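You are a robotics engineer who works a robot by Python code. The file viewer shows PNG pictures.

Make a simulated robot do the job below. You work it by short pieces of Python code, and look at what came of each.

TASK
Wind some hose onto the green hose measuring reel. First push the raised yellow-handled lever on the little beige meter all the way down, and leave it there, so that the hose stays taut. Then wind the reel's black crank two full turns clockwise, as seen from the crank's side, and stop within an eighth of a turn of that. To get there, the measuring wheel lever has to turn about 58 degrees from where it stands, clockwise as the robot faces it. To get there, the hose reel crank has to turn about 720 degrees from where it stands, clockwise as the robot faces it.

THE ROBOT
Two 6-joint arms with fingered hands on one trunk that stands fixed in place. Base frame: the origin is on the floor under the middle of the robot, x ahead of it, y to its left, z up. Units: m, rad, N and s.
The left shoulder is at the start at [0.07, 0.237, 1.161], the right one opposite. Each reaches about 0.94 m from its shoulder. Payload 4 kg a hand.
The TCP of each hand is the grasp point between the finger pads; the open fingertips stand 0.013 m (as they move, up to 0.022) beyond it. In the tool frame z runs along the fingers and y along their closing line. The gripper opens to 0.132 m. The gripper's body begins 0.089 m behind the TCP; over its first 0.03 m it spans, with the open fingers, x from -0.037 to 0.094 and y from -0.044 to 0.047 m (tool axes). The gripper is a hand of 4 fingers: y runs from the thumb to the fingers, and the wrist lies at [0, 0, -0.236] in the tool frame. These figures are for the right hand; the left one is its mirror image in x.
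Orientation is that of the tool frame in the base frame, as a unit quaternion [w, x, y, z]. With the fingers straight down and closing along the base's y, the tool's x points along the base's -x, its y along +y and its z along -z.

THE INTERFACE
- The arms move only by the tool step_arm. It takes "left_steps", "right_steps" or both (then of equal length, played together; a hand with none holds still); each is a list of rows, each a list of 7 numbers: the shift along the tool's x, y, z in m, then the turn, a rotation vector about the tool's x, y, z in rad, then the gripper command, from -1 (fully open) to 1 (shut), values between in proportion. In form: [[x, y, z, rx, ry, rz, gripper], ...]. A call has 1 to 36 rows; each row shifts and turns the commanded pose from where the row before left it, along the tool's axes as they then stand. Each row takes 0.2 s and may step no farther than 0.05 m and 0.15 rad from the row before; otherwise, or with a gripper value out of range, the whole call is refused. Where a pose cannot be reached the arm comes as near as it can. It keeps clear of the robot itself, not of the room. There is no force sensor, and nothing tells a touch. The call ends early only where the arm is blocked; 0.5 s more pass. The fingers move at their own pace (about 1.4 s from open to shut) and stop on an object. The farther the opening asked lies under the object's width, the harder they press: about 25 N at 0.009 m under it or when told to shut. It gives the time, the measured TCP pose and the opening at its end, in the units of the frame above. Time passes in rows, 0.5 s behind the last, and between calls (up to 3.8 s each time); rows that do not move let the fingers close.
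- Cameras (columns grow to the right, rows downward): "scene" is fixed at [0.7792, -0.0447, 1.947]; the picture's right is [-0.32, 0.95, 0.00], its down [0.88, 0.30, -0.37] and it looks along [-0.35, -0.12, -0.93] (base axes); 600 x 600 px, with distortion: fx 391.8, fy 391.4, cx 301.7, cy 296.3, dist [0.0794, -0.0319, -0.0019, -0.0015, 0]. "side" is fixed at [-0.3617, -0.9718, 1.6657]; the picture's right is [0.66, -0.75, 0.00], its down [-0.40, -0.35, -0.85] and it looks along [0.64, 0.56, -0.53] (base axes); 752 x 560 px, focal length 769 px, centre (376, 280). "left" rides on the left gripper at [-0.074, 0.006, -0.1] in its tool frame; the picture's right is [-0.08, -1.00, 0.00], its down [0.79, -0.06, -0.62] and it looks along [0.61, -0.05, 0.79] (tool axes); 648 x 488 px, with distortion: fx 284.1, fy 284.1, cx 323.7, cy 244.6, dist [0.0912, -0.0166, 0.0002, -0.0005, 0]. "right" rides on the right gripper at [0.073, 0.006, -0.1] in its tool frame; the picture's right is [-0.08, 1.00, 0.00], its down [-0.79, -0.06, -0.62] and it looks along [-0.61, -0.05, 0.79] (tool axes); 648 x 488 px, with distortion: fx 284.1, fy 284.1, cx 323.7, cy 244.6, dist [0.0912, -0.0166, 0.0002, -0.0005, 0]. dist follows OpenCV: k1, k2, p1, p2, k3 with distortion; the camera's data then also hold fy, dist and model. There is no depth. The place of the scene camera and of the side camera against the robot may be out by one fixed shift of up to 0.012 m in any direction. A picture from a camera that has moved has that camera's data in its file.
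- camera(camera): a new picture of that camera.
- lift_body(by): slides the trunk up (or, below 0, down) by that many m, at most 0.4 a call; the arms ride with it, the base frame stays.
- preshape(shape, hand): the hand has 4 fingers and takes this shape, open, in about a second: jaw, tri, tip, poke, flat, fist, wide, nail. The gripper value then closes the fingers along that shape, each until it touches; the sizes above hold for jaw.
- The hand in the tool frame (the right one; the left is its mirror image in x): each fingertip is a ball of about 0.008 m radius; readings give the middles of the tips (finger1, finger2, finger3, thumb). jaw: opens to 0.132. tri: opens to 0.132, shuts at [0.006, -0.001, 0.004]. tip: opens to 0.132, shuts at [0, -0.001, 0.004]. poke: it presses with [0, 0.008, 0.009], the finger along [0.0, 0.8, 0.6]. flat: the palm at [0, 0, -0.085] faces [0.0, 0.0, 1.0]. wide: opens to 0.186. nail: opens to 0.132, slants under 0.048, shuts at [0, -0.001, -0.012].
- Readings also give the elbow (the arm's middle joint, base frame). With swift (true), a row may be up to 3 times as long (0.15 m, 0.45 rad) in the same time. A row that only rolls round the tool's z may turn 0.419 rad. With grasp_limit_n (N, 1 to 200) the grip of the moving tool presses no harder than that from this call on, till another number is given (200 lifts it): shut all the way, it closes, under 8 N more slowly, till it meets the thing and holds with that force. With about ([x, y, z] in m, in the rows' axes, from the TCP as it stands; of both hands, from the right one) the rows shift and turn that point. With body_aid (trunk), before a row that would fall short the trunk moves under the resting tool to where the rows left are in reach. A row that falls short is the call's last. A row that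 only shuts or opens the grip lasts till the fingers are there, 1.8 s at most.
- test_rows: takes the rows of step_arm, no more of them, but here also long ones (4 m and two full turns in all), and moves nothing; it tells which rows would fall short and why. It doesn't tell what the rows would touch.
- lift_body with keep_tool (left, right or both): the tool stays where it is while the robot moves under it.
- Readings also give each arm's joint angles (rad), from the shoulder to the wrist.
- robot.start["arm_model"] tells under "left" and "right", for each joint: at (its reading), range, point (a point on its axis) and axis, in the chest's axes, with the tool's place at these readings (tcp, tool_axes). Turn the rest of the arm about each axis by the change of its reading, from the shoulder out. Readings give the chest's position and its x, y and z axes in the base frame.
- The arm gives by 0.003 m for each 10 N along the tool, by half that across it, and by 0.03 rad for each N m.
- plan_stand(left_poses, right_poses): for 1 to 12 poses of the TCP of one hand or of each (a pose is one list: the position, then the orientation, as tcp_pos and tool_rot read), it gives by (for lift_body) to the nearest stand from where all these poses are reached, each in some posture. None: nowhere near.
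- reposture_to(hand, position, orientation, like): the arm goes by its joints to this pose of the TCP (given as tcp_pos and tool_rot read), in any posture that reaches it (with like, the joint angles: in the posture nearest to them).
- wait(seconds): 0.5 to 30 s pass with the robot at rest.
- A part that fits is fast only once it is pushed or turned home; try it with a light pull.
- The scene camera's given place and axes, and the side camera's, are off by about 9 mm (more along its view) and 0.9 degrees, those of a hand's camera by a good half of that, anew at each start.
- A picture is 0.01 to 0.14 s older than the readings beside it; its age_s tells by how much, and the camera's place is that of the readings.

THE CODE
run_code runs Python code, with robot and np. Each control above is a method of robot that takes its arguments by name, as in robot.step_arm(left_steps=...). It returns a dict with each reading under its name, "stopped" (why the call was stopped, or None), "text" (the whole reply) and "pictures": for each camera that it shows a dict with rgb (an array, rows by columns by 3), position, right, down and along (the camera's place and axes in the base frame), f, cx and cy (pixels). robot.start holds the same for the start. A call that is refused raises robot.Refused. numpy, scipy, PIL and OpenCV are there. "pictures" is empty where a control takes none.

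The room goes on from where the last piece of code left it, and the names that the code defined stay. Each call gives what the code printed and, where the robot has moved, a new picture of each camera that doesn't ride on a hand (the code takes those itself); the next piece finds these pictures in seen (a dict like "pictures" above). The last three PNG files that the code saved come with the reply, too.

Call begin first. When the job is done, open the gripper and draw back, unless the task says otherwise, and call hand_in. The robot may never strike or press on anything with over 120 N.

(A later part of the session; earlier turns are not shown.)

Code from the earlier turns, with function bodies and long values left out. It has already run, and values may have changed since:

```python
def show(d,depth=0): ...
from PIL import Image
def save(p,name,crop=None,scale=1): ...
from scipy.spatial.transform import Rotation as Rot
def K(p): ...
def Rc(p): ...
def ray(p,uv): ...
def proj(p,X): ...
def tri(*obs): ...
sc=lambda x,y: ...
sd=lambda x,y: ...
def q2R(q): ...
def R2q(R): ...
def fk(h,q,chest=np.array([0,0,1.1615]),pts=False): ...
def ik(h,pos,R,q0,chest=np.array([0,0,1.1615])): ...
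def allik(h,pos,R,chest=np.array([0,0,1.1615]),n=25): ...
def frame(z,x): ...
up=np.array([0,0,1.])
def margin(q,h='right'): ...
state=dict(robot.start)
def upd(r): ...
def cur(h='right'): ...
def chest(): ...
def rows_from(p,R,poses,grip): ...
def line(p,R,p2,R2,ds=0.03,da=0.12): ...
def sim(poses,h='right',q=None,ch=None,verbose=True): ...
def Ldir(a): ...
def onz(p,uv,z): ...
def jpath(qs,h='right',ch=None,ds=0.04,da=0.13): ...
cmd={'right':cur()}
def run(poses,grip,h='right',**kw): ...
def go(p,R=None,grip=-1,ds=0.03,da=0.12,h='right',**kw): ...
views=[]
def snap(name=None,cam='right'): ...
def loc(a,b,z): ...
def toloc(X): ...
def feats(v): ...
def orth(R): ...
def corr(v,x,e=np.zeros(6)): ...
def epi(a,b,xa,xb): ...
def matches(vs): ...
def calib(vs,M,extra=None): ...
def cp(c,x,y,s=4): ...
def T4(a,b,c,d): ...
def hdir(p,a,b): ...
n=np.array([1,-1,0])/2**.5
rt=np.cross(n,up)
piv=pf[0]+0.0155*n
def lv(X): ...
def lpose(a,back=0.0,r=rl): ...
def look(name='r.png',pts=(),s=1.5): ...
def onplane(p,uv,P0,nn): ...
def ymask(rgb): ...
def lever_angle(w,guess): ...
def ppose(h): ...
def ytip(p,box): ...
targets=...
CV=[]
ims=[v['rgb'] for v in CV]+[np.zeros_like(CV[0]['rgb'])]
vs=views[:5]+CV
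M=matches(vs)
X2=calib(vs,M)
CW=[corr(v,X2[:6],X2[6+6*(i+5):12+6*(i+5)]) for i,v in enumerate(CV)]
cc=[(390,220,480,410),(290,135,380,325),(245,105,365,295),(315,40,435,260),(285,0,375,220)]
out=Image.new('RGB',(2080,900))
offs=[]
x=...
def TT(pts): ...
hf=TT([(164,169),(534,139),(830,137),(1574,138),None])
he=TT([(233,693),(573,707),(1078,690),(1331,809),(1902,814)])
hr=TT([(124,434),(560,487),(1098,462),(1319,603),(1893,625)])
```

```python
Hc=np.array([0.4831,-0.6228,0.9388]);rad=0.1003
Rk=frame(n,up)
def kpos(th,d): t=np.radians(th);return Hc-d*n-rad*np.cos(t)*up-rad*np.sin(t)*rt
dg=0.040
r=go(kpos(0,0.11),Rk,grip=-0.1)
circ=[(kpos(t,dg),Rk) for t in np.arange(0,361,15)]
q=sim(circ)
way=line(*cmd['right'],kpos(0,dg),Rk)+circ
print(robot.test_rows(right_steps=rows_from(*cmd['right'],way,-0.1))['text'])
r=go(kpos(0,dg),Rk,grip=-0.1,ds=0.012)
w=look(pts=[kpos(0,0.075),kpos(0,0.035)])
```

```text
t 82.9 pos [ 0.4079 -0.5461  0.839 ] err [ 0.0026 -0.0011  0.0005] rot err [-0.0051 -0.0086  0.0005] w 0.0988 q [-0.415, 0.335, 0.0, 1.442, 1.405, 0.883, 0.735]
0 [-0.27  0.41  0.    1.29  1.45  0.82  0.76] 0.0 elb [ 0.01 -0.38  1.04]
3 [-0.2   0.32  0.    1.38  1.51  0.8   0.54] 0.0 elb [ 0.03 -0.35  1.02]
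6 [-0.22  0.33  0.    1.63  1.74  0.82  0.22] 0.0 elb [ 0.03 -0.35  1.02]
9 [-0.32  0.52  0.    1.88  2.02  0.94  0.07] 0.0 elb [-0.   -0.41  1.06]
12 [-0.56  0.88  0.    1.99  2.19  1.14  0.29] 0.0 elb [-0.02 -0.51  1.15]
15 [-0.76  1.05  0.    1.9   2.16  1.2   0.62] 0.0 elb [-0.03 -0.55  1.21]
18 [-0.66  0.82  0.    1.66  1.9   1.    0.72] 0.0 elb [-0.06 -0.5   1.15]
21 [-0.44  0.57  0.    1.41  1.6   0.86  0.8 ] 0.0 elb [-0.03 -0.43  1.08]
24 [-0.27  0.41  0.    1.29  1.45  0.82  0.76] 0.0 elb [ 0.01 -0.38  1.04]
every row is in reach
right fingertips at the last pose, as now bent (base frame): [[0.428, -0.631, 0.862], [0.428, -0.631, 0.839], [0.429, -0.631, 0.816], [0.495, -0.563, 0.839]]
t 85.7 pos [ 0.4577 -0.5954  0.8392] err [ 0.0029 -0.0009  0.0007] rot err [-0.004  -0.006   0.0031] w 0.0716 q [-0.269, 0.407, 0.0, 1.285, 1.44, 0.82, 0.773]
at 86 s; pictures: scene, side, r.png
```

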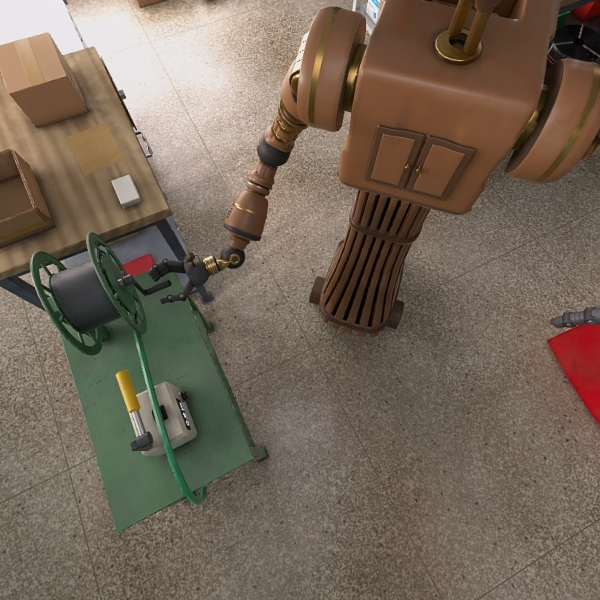

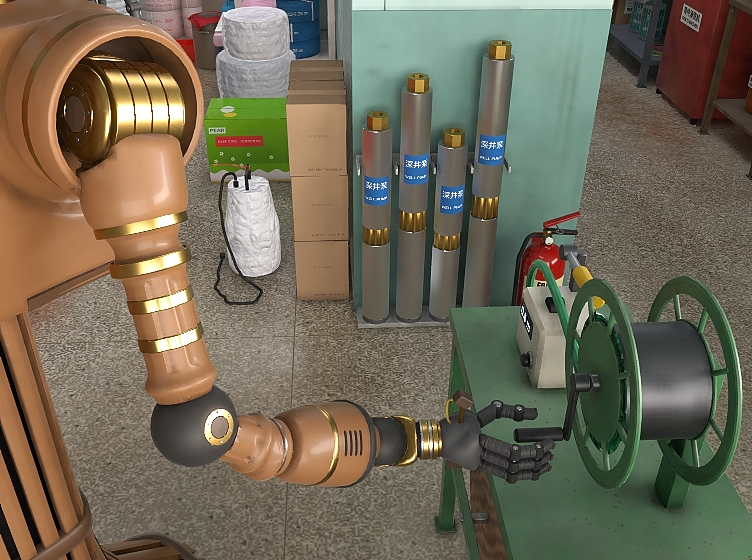

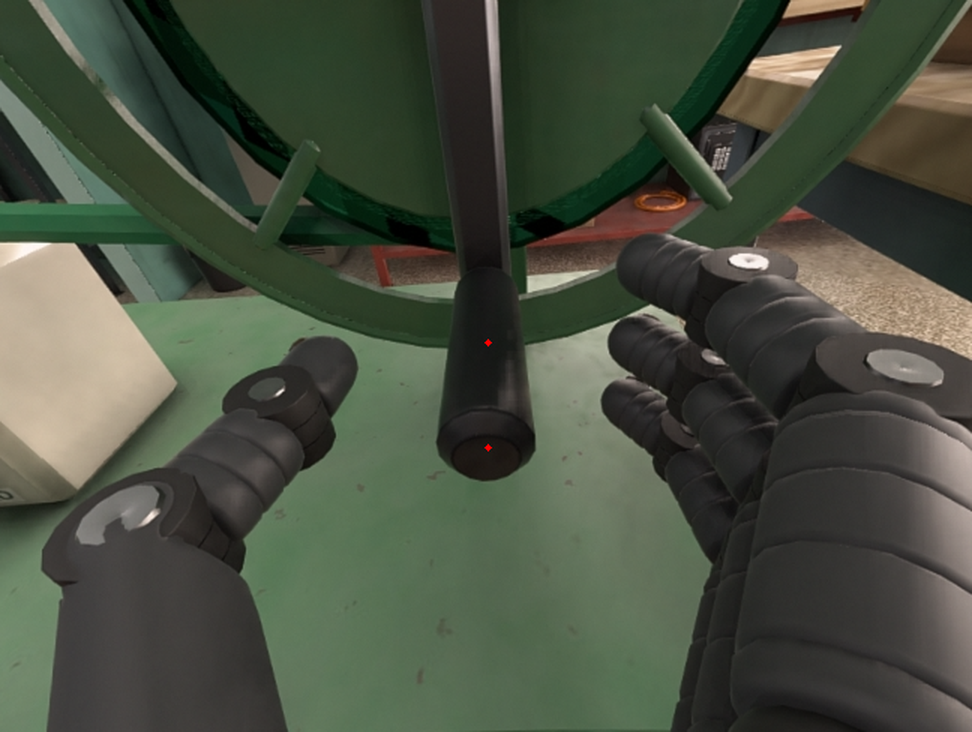

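```python
cmd['right']=(cmd['right'][0]+np.array([0.0025,-0.0007,0.0004]),Rot.from_rotvec([-0.0035,-0.007,0.002]).as_matrix()@cmd['right'][1])
Hc=np.array([0.4831,-0.6228,0.9385]);rad=0.1008
r=go(kpos(0,dg),Rk,grip=0.3)
r=run([cmd['right']]*3,1.0,grasp_limit_n=15)
print(state['right_fingertips'])
w=look(pts=[kpos(0,0.075),kpos(0,0.035)])
```

```text
t 86.3 pos [ 0.4544 -0.5937  0.8365] err [-0.0004  0.0008 -0.0012] rot err [0.0016 0.0039 0.0018] w 0.0542 q [-0.279, 0.408, 0.0, 1.299, 1.457, 0.815, 0.754]
t 88.7 pos [ 0.4553 -0.5943  0.8383] err [0.0005 0.0002 0.0006] rot err [0.0027 0.0065 0.0018] w 0.0099 q [-0.278, 0.408, 0.0, 1.297, 1.456, 0.813, 0.754]
[[0.0221, 0.0019, 0.0014], [0.0004, 0.0195, 0.0049], [-0.0228, -0.0002, 0.0024], [0.0001, -0.0145, 0.0025]]
at 89 s; pictures: scene, side, r.png
```

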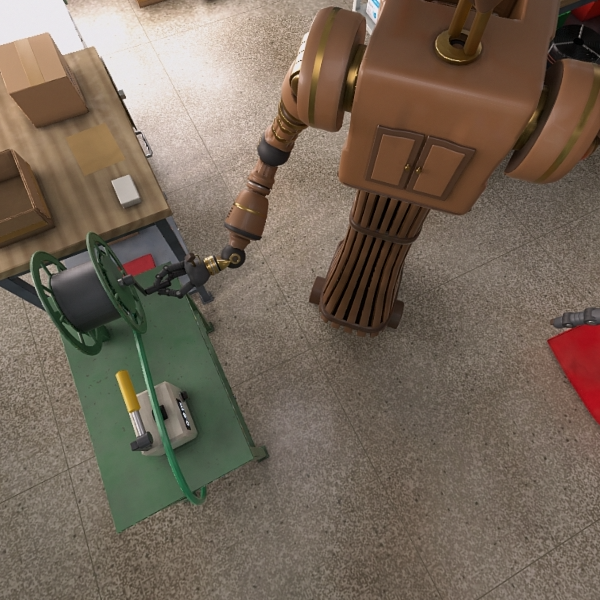

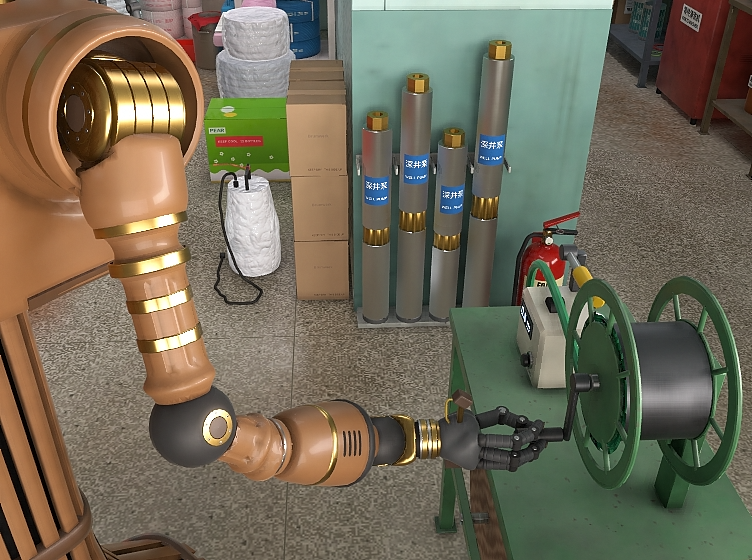

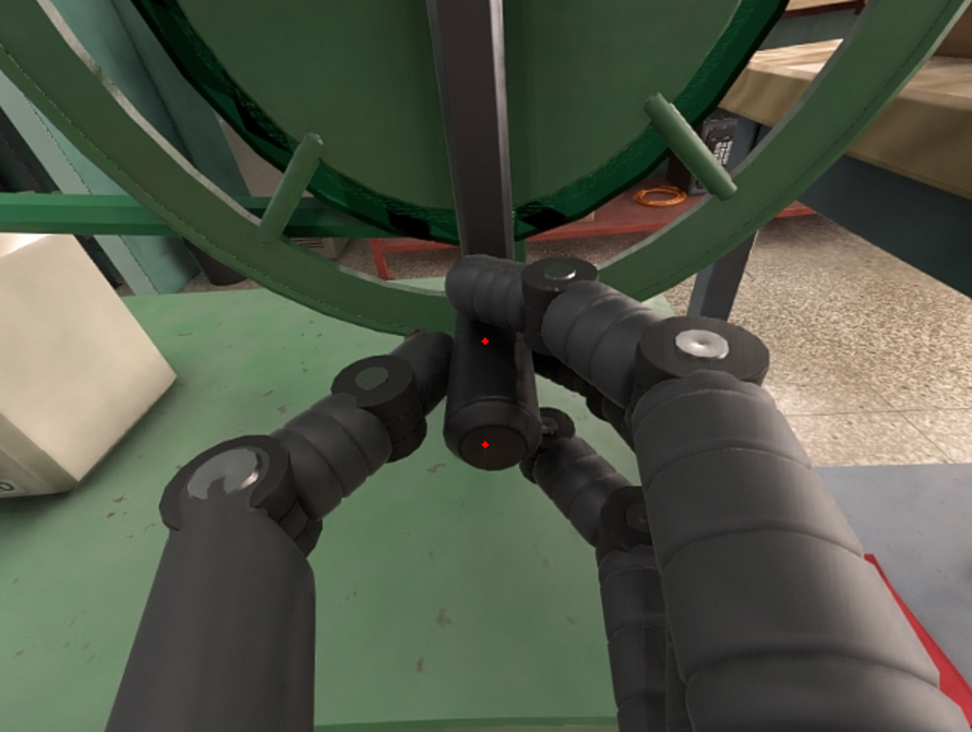

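```python
th=0
def wind(to,step=6):
    global th
    N=int(np.ceil((to-th)/step))
    r=run([(kpos(t,dg),Rk) for t in np.linspace(th,to,N+1)[1:]],1.0)
    if not r['stopped']: th=to
    e=cur()[0]-cmd['right'][0];t=np.radians(th)
    print('  th',th,'radial err',round(e@(-np.cos(t)*up-np.sin(t)*rt),4),'tang err',round(e@(np.sin(t)*up-np.cos(t)*rt),4),'axial',round(e@n,4),state['right_fingertips'])
    return r
r=wind(60,5)
w=look(pts=[kpos(th,0.075),kpos(th,0.035),Hc])
```

```text
t 91.6 pos [ 0.5149 -0.5327  0.8888] err [-0.0016  0.0001  0.0007] rot err [0.0029 0.0034 0.0031] w 0.0036 q [-0.204, 0.309, 0.0, 1.47, 1.587, 0.798, 0.424]
  th 60 radial err -0.0013 tang err 0.0001 axial -0.0012 [[0.0226, -0.0023, 0.002], [0.0, 0.0214, 0.0063], [-0.0226, -0.0059, 0.0015], [-0.0003, -0.0111, 0.0018]]
at 92 s; pictures: scene, side, r.png
```

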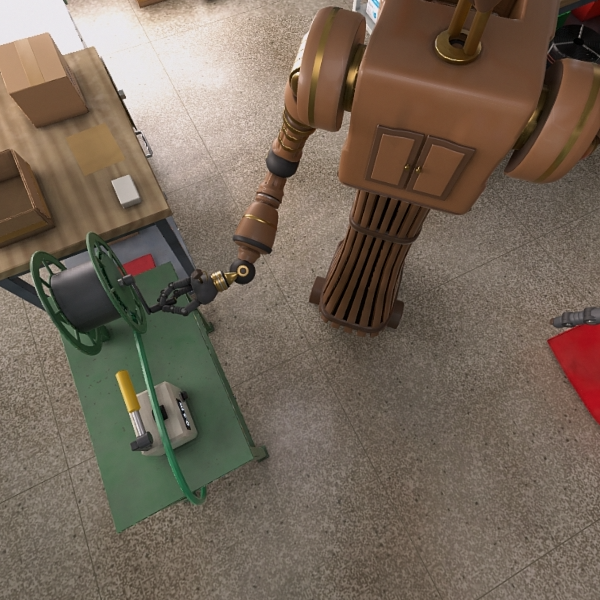

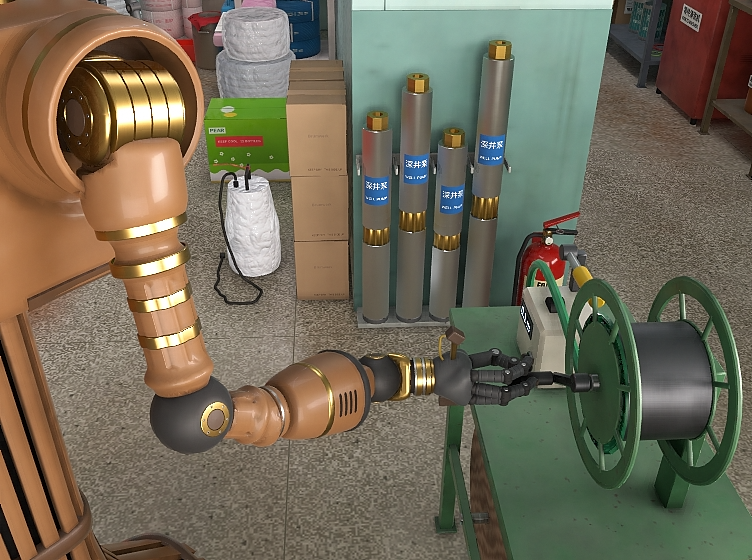

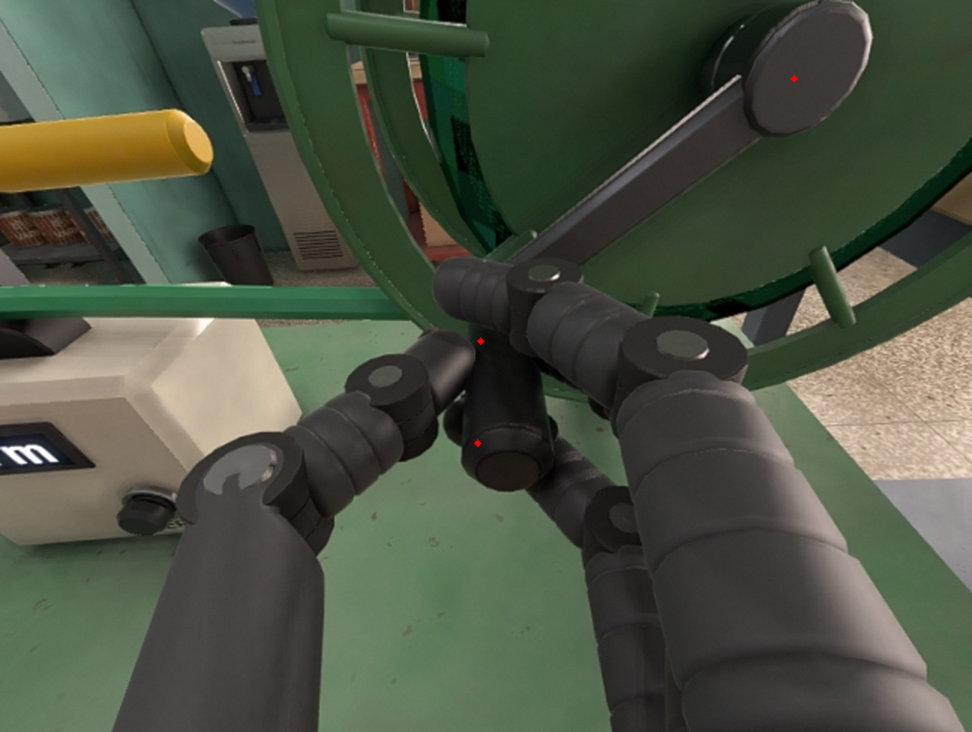

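```python
r=wind(120,5);w=look('a.png',pts=[kpos(th,0.075),kpos(th,0.035),Hc],s=1)
if not r['stopped']:
    r=wind(180,5);w=look('b.png',pts=[kpos(th,0.075),kpos(th,0.035),Hc],s=1)
```

```text
t 94.5 pos [ 0.5196 -0.53    0.9926] err [0.0031 0.0028 0.0037] rot err [ 0.0038 -0.0092  0.0068] w 0.0013 q [-0.276, 0.431, 0.0, 1.815, 1.937, 0.883, 0.08]
  th 120 radial err 0.0054 tang err 0.0011 axial 0.0002 [[0.0239, -0.0027, 0.0015], [-0.0003, 0.0172, 0.0053], [-0.0233, -0.0093, 0.0003], [0.0003, -0.0124, 0.0044]]
t 97.4 pos [ 0.4572 -0.5918  1.0473] err [0.0024 0.0027 0.008 ] rot err [-0.0014 -0.0071  0.0094] w 0.0024 q [-0.562, 0.904, 0.0, 2.009, 2.199, 1.147, 0.3]
  th 180 radial err 0.008 tang err -0.0036 axial -0.0002 [[0.0239, -0.0027, 0.0015], [0.0, 0.0163, 0.0048], [-0.0232, -0.0049, 0.0025], [0.0001, -0.0135, 0.004]]
at 97 s; pictures: scene, side, a.png, b.png
```

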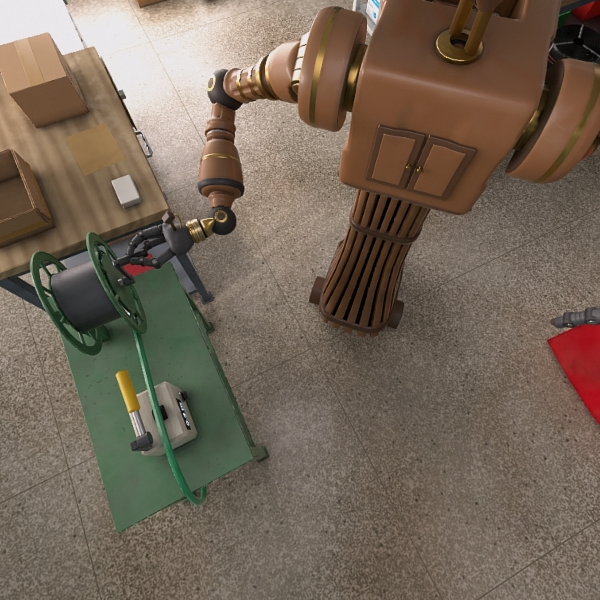

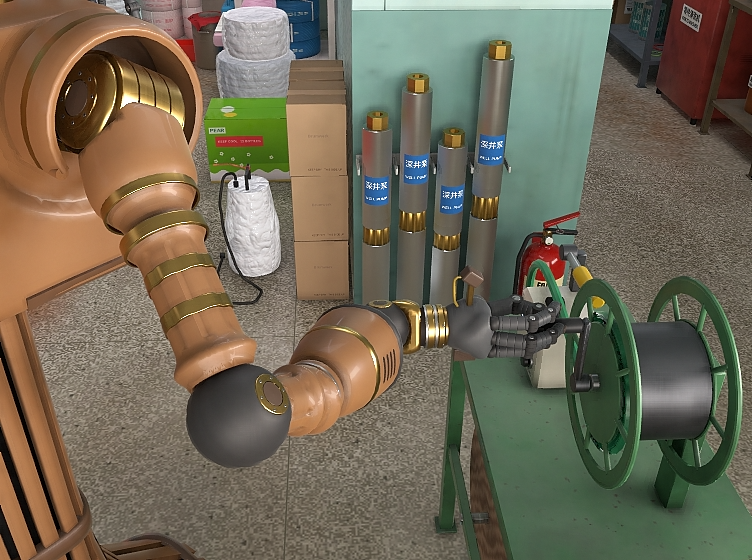

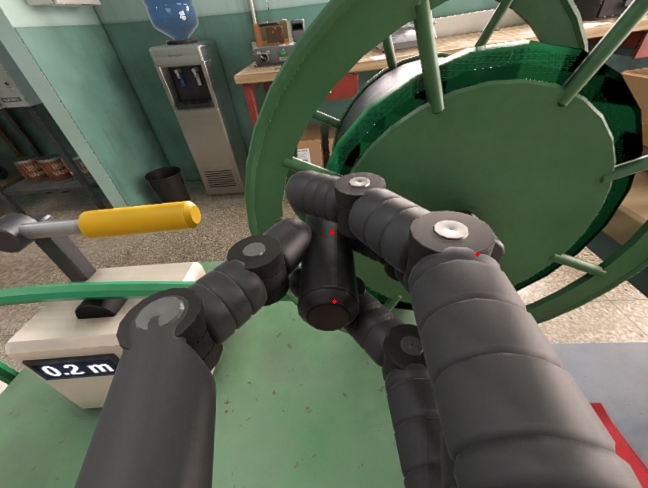

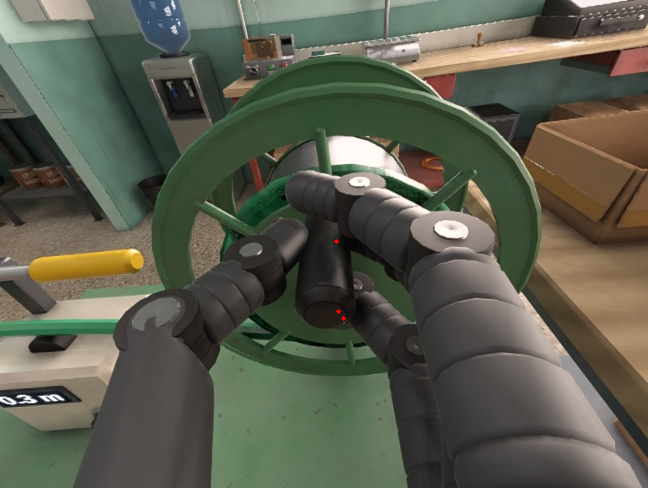

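```python
off=np.zeros(3)
def wind(to,step=6,newoff=None):
    global th,off
    N=int(np.ceil((to-th)/step));no=off if newoff is None else np.array(newoff)
    r=run([(kpos(t,dg)+off+(no-off)*min(1,(k+1)/3),Rk) for k,t in enumerate(np.linspace(th,to,N+1)[1:])],1.0)
    off=no
    if not r['stopped']: th=to
    e=cur()[0]-cmd['right'][0];t=np.radians(th)
    print('  th',th,'radial err',round(e@(-np.cos(t)*up-np.sin(t)*rt),4),'tang err',round(e@(np.sin(t)*up-np.cos(t)*rt),4),'axial',round(e@n,4),state['right_fingertips'])
    return r
ims=[]
for to in (240,300,360):
    r=wind(to,5,0.005*up);w=look('a.png',pts=[kpos(th,0.075),kpos(th,0.035),Hc],s=1);ims.append(np.array(Image.open('a.png')))
    if r['stopped'] or np.linalg.norm(cur()[0]-cmd['right'][0])>0.012: break
Image.fromarray(np.hstack(ims)).save('a.png')
```

```text
t 100.0 pos [ 0.3957 -0.6541  0.999 ] err [0.0026 0.0021 0.0051] rot err [ 0.0031 -0.0074  0.005 ] w 0.0018 q [-0.784, 1.045, 0.0, 1.861, 2.122, 1.182, 0.679]
  th 240 radial err -0.0004 tang err -0.0061 axial 0.0003 [[0.0239, -0.0027, 0.0015], [0.0006, 0.0174, 0.0049], [-0.0235, -0.0075, 0.0016], [0.0002, -0.0119, 0.0025]]
t 102.9 pos [ 0.3955 -0.6547  0.8982] err [0.0024 0.0015 0.0051] rot err [-0.0001 -0.0076  0.0018] w 0.0027 q [-0.532, 0.668, 0.0, 1.522, 1.724, 0.908, 0.764]
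  th 300 radial err -0.005 tang err -0.003 axial 0.0006 [[0.0239, -0.0027, 0.0015], [0.0006, 0.0174, 0.0049], [-0.0238, -0.0049, 0.0024], [0.0002, -0.0119, 0.0025]]
t 105.6 pos [ 0.4539 -0.5947  0.8463] err [-0.0009 -0.0002  0.0036] rot err [-0.0018 -0.0008  0.0005] w 0.0016 q [-0.29, 0.419, 0.0, 1.326, 1.48, 0.822, 0.735]
  th 360 radial err -0.0036 tang err -0.0008 axial -0.0005 [[0.0239, -0.0027, 0.0015], [0.0002, 0.0202, 0.0057], [-0.0238, -0.0049, 0.0024], [-0.0004, -0.0107, 0.002]]
at 106 s; pictures: scene, side, a.png
```

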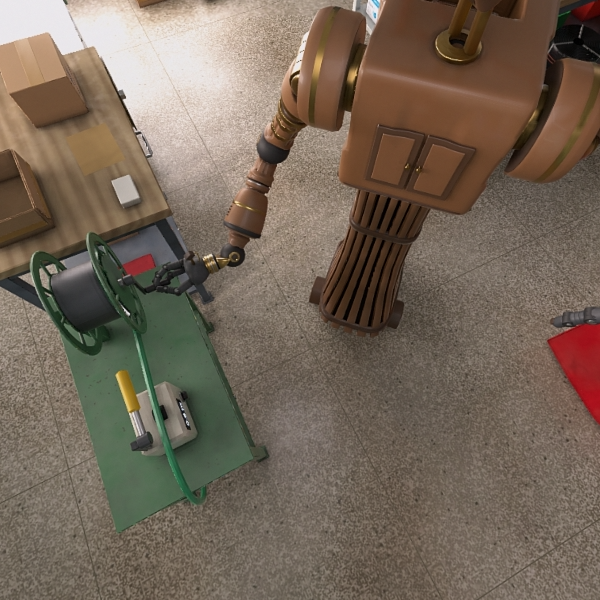

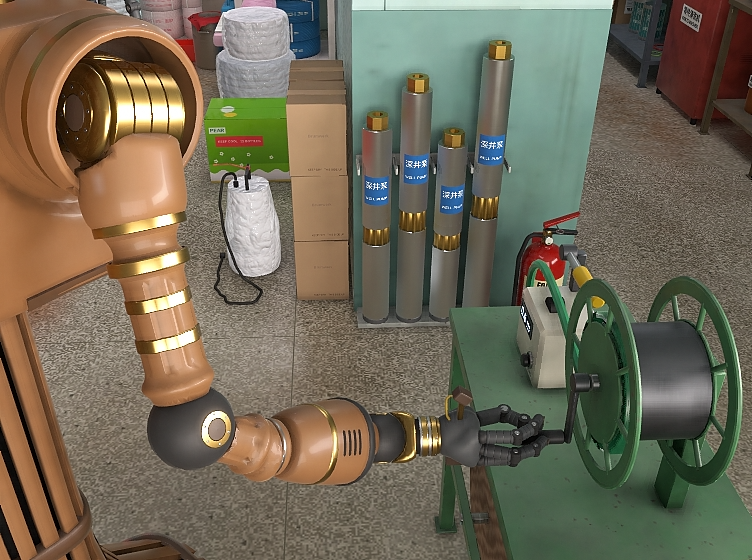

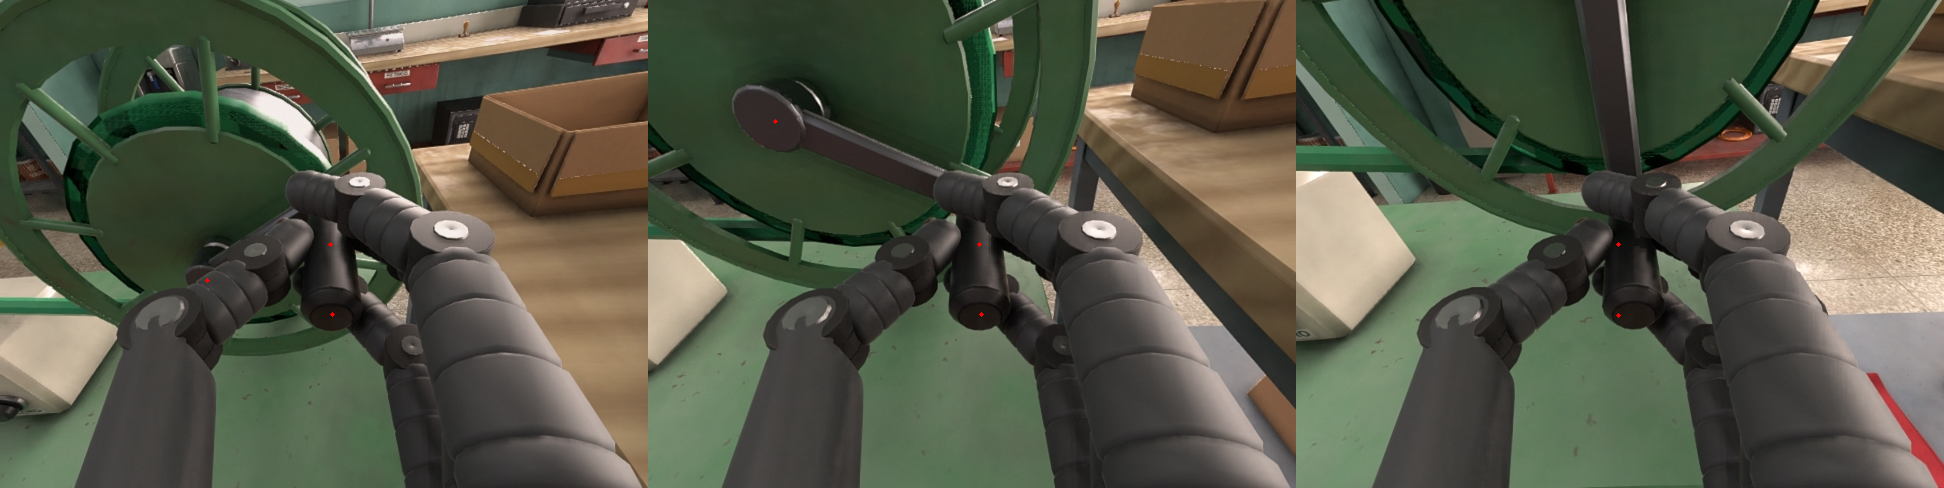

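```python
ims=[]
for to in (450,540,630,722):
    r=wind(to,5,0.008*up-0.002*rt);w=look('a.png',pts=[kpos(th,0.075),kpos(th,0.035),Hc],s=1);ims.append(np.array(Image.open('a.png')))
    tips=np.array(state['right_fingertips'])
    if r['stopped'] or np.linalg.norm(cur()[0]-cmd['right'][0])>0.012 or tips[1,1]-tips[3,1]<0.024: break
while len(ims)<4: ims.append(np.zeros_like(ims[0]))
Image.fromarray(np.vstack([np.hstack(ims[:2]),np.hstack(ims[2:])])).save('a.png')
```

```text
t 109.7 pos [ 0.5297 -0.5211  0.9456] err [ 0.0022  0.0007 -0.0009] rot err [ 0.0031 -0.0074 -0.0014] w 0.0 q [-0.22, 0.332, 0.0, 1.66, 1.766, 0.826, 0.197]
  th 450 radial err 0.0021 tang err -0.0009 axial 0.001 [[0.0227, -0.005, 0.0023], [-0.0004, 0.0189, 0.0061], [-0.0222, -0.0092, 0.0009], [-0.0003, -0.011, 0.0042]]
t 113.7 pos [ 0.4586 -0.5936  1.0461] err [ 0.0024 -0.0005 -0.0012] rot err [ 0.0041 -0.0048  0.005 ] w 0.0 q [-0.567, 0.916, 0.0, 2.021, 2.218, 1.162, 0.297]
  th 540 radial err -0.0012 tang err -0.0013 axial 0.002 [[0.0227, -0.005, 0.0023], [-0.0005, 0.0173, 0.0051], [-0.0225, -0.0088, 0.0005], [-0.0003, -0.011, 0.0042]]
t 117.8 pos [ 0.3868 -0.6629  0.9499] err [0.0018 0.0015 0.0034] rot err [-0.0011 -0.0026  0.005 ] w 0.0001 q [-0.681, 0.859, 0.0, 1.703, 1.941, 1.031, 0.71]
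  th 630 radial err -0.0024 tang err -0.0034 axial 0.0003 [[0.0227, -0.005, 0.0023], [-0.0005, 0.0173, 0.0051], [-0.0229, -0.0064, 0.0026], [0.0002, -0.0121, 0.0034]]
t 122.0 pos [ 0.4571 -0.5928  0.8467] err [-0.0016 -0.0022  0.0009] rot err [ 0.0008 -0.0018 -0.0032] w 0.0 q [-0.286, 0.412, 0.0, 1.333, 1.485, 0.822, 0.721]
  th 722 radial err -0.001 tang err -0.0027 axial 0.0004 [[0.0227, -0.005, 0.0023], [0.0, 0.0218, 0.0055], [-0.0228, -0.0076, 0.0018], [-0.0003, -0.0096, 0.0028]]
at 122 s; pictures: scene, side, a.png
```

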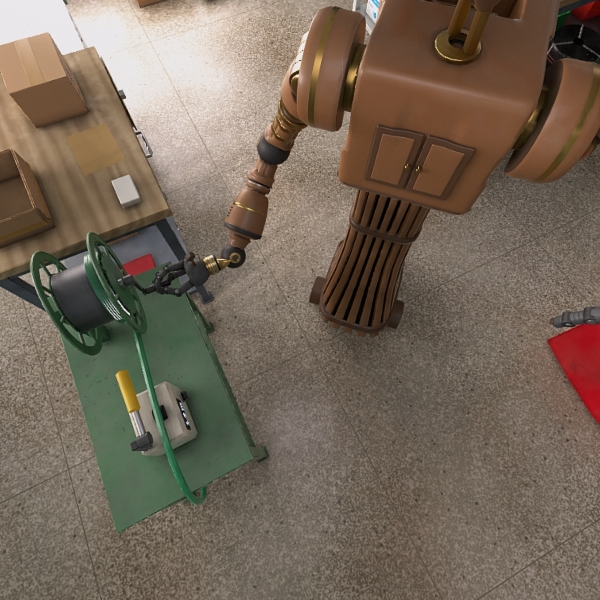

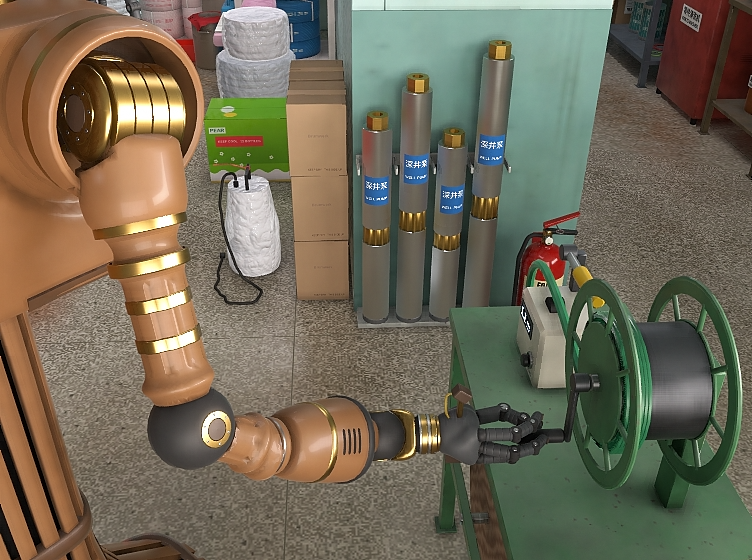

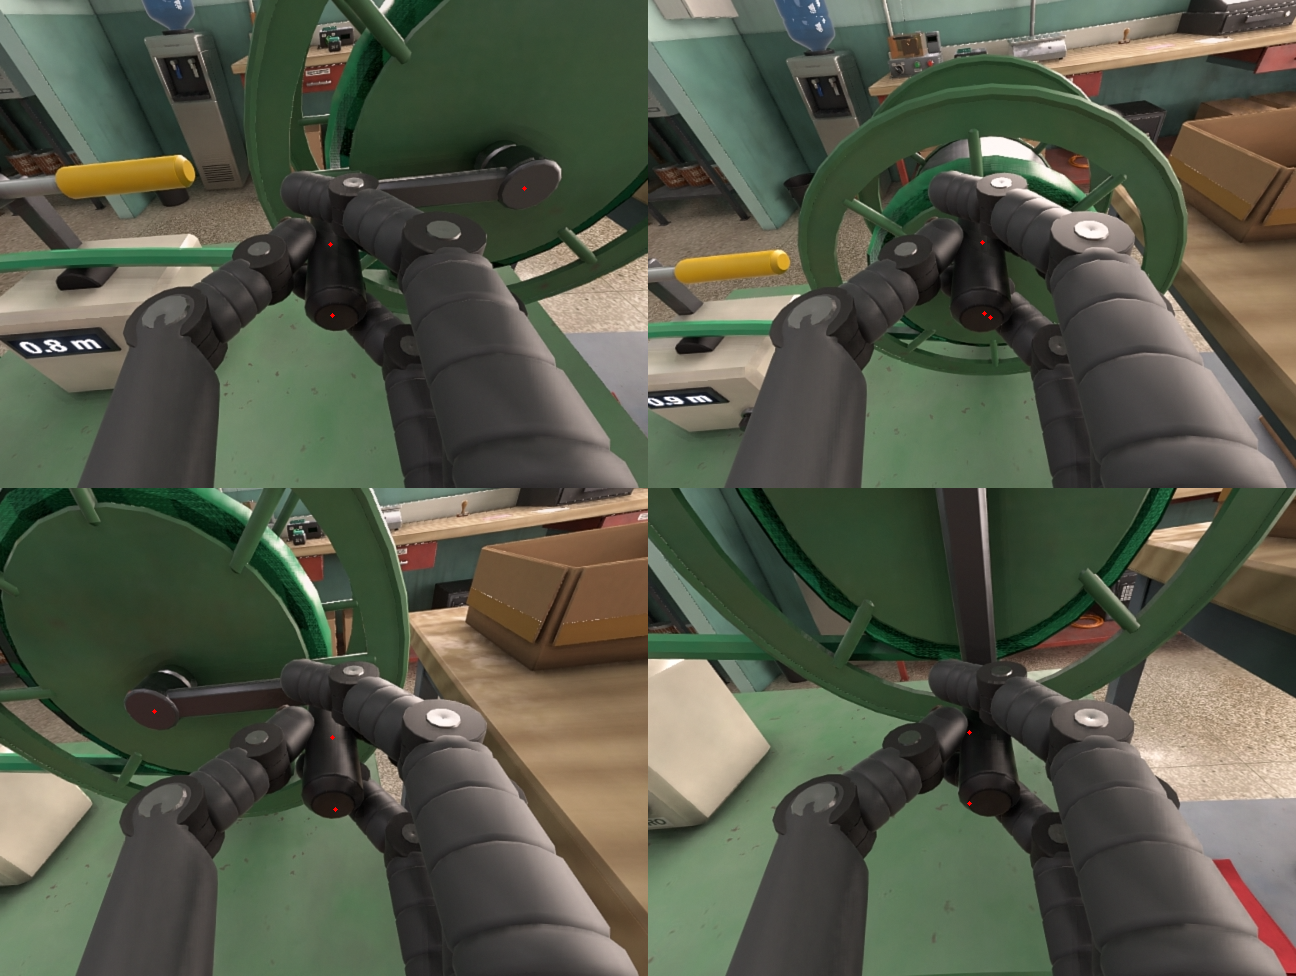

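```python
r=wind(724,2)
p,R=cmd['right']
r=run([(p,R),(p-0.003*up,R),(p-0.006*up,R)],-0.2)
print(state['right_fingertips'])
r=go(cmd['right'][0]-0.12*n,grip=-0.2,ds=0.015)
r=go(loc(-0.07,-0.17,1.0),frame(n,up),grip=-1)
upd(robot.wait(seconds=3))
w=look('a.png',pts=[kpos(0,0.075),Hc,piv+0.184*Ldir(1)],s=2)
print('lever',lever_angle(w,1))
```

```text
t 122.5 pos [ 0.4581 -0.5908  0.8458] err [-0.0031 -0.0027 -0.0001] rot err [ 0.0008 -0.0018 -0.0032] w 0.0 q [-0.281, 0.407, 0.0, 1.333, 1.485, 0.822, 0.714]
  th 724 radial err -0.0001 tang err -0.0041 axial -0.0003 [[0.0227, -0.005, 0.0023], [0.0, 0.0218, 0.0055], [-0.0227, -0.0081, 0.0022], [0.0002, -0.0099, 0.0028]]
t 124.7 pos [ 0.4613 -0.5887  0.8401] err [ 0.0001 -0.0006  0.0002] rot err [0.0022 0.0052 0.005 ] w 0.0816 q [-0.269, 0.396, 0.0, 1.307, 1.463, 0.812, 0.73]
[[0.023, 0.047, 0.0058], [-0.0001, 0.0488, 0.0051], [-0.0229, 0.0481, 0.0053], [-0.0005, -0.0486, 0.0032]]
t 127.0 pos [ 0.3755 -0.504   0.8397] err [-0.0008 -0.0007 -0.0002] rot err [0.0027 0.0065 0.0018] w 0.0816 q [-0.506, 0.253, 0.0, 1.543, 1.354, 0.904, 0.696]
t 128.5 pos [ 0.4281 -0.4641  1.0006] err [ 0.0003 -0.0001  0.0006] rot err [0.0027 0.0065 0.0044] w 0.1316 q [-0.532, 0.283, 0.0, 2.079, 1.791, 0.92, 0.044]
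lever 2.4867198401449664
at 132 s; pictures: scene, side, a.png
```

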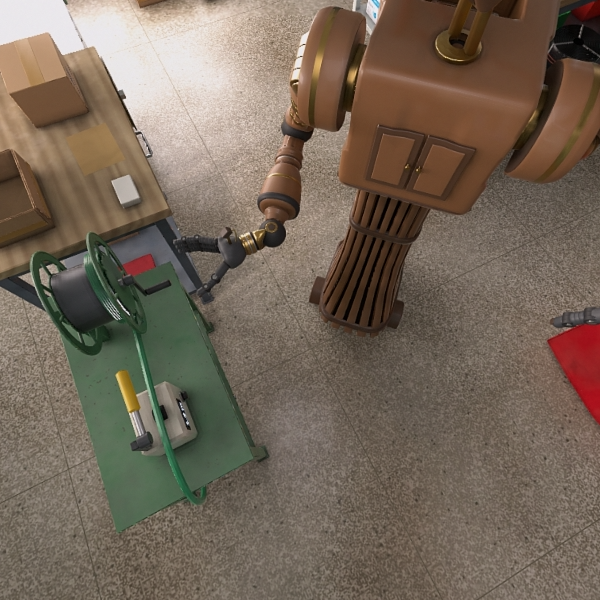

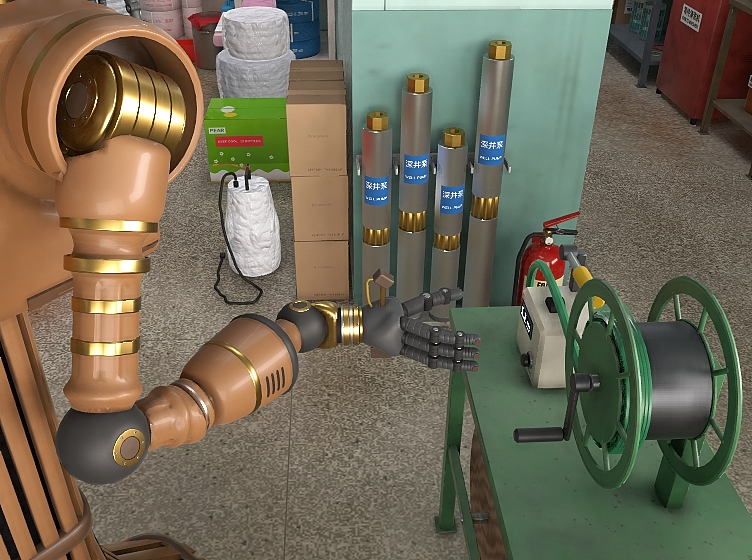

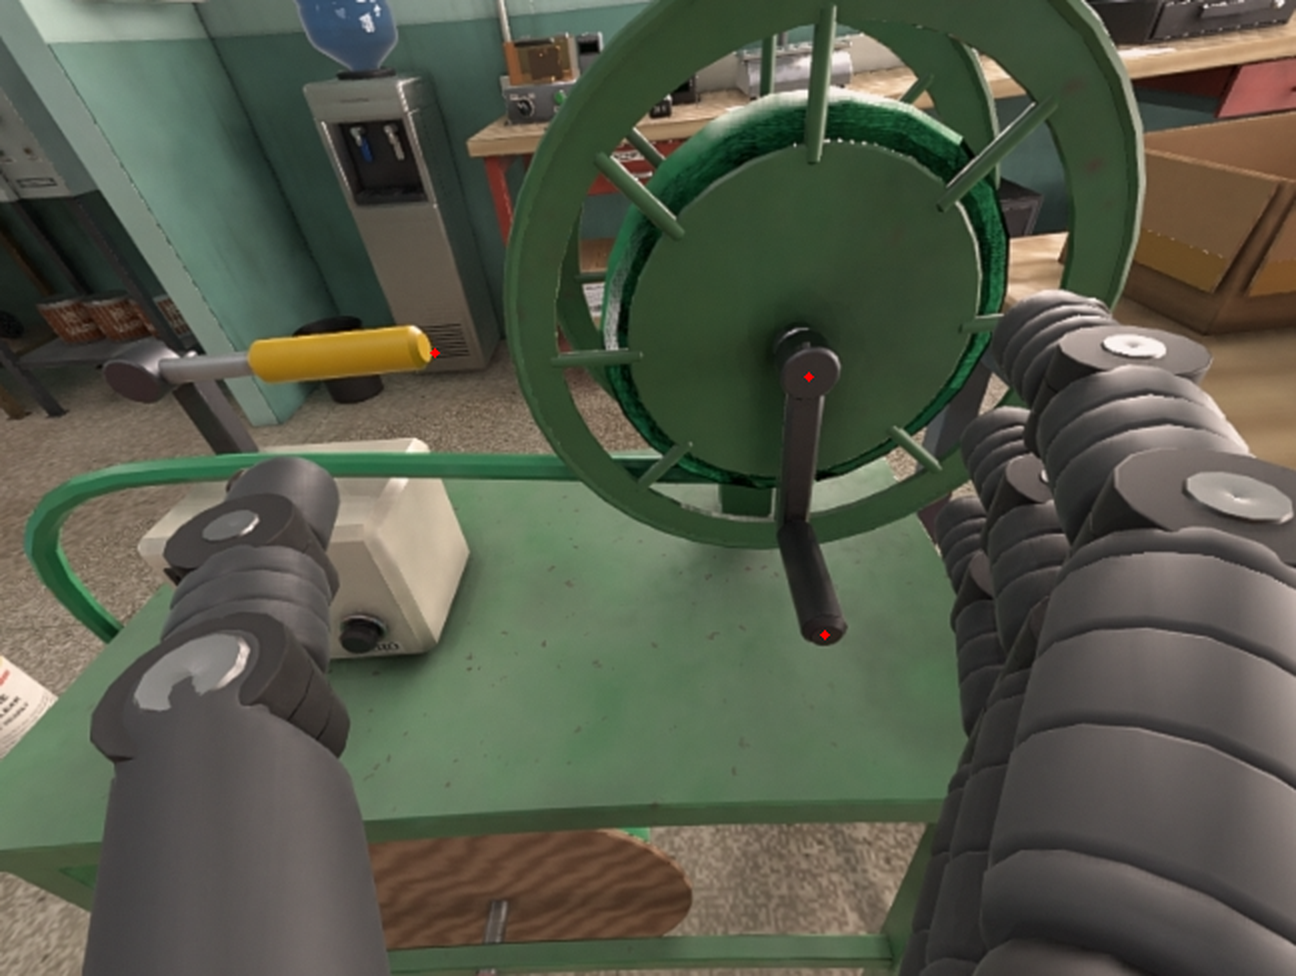

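Request:
hand_in()

```text
Handed in.
```

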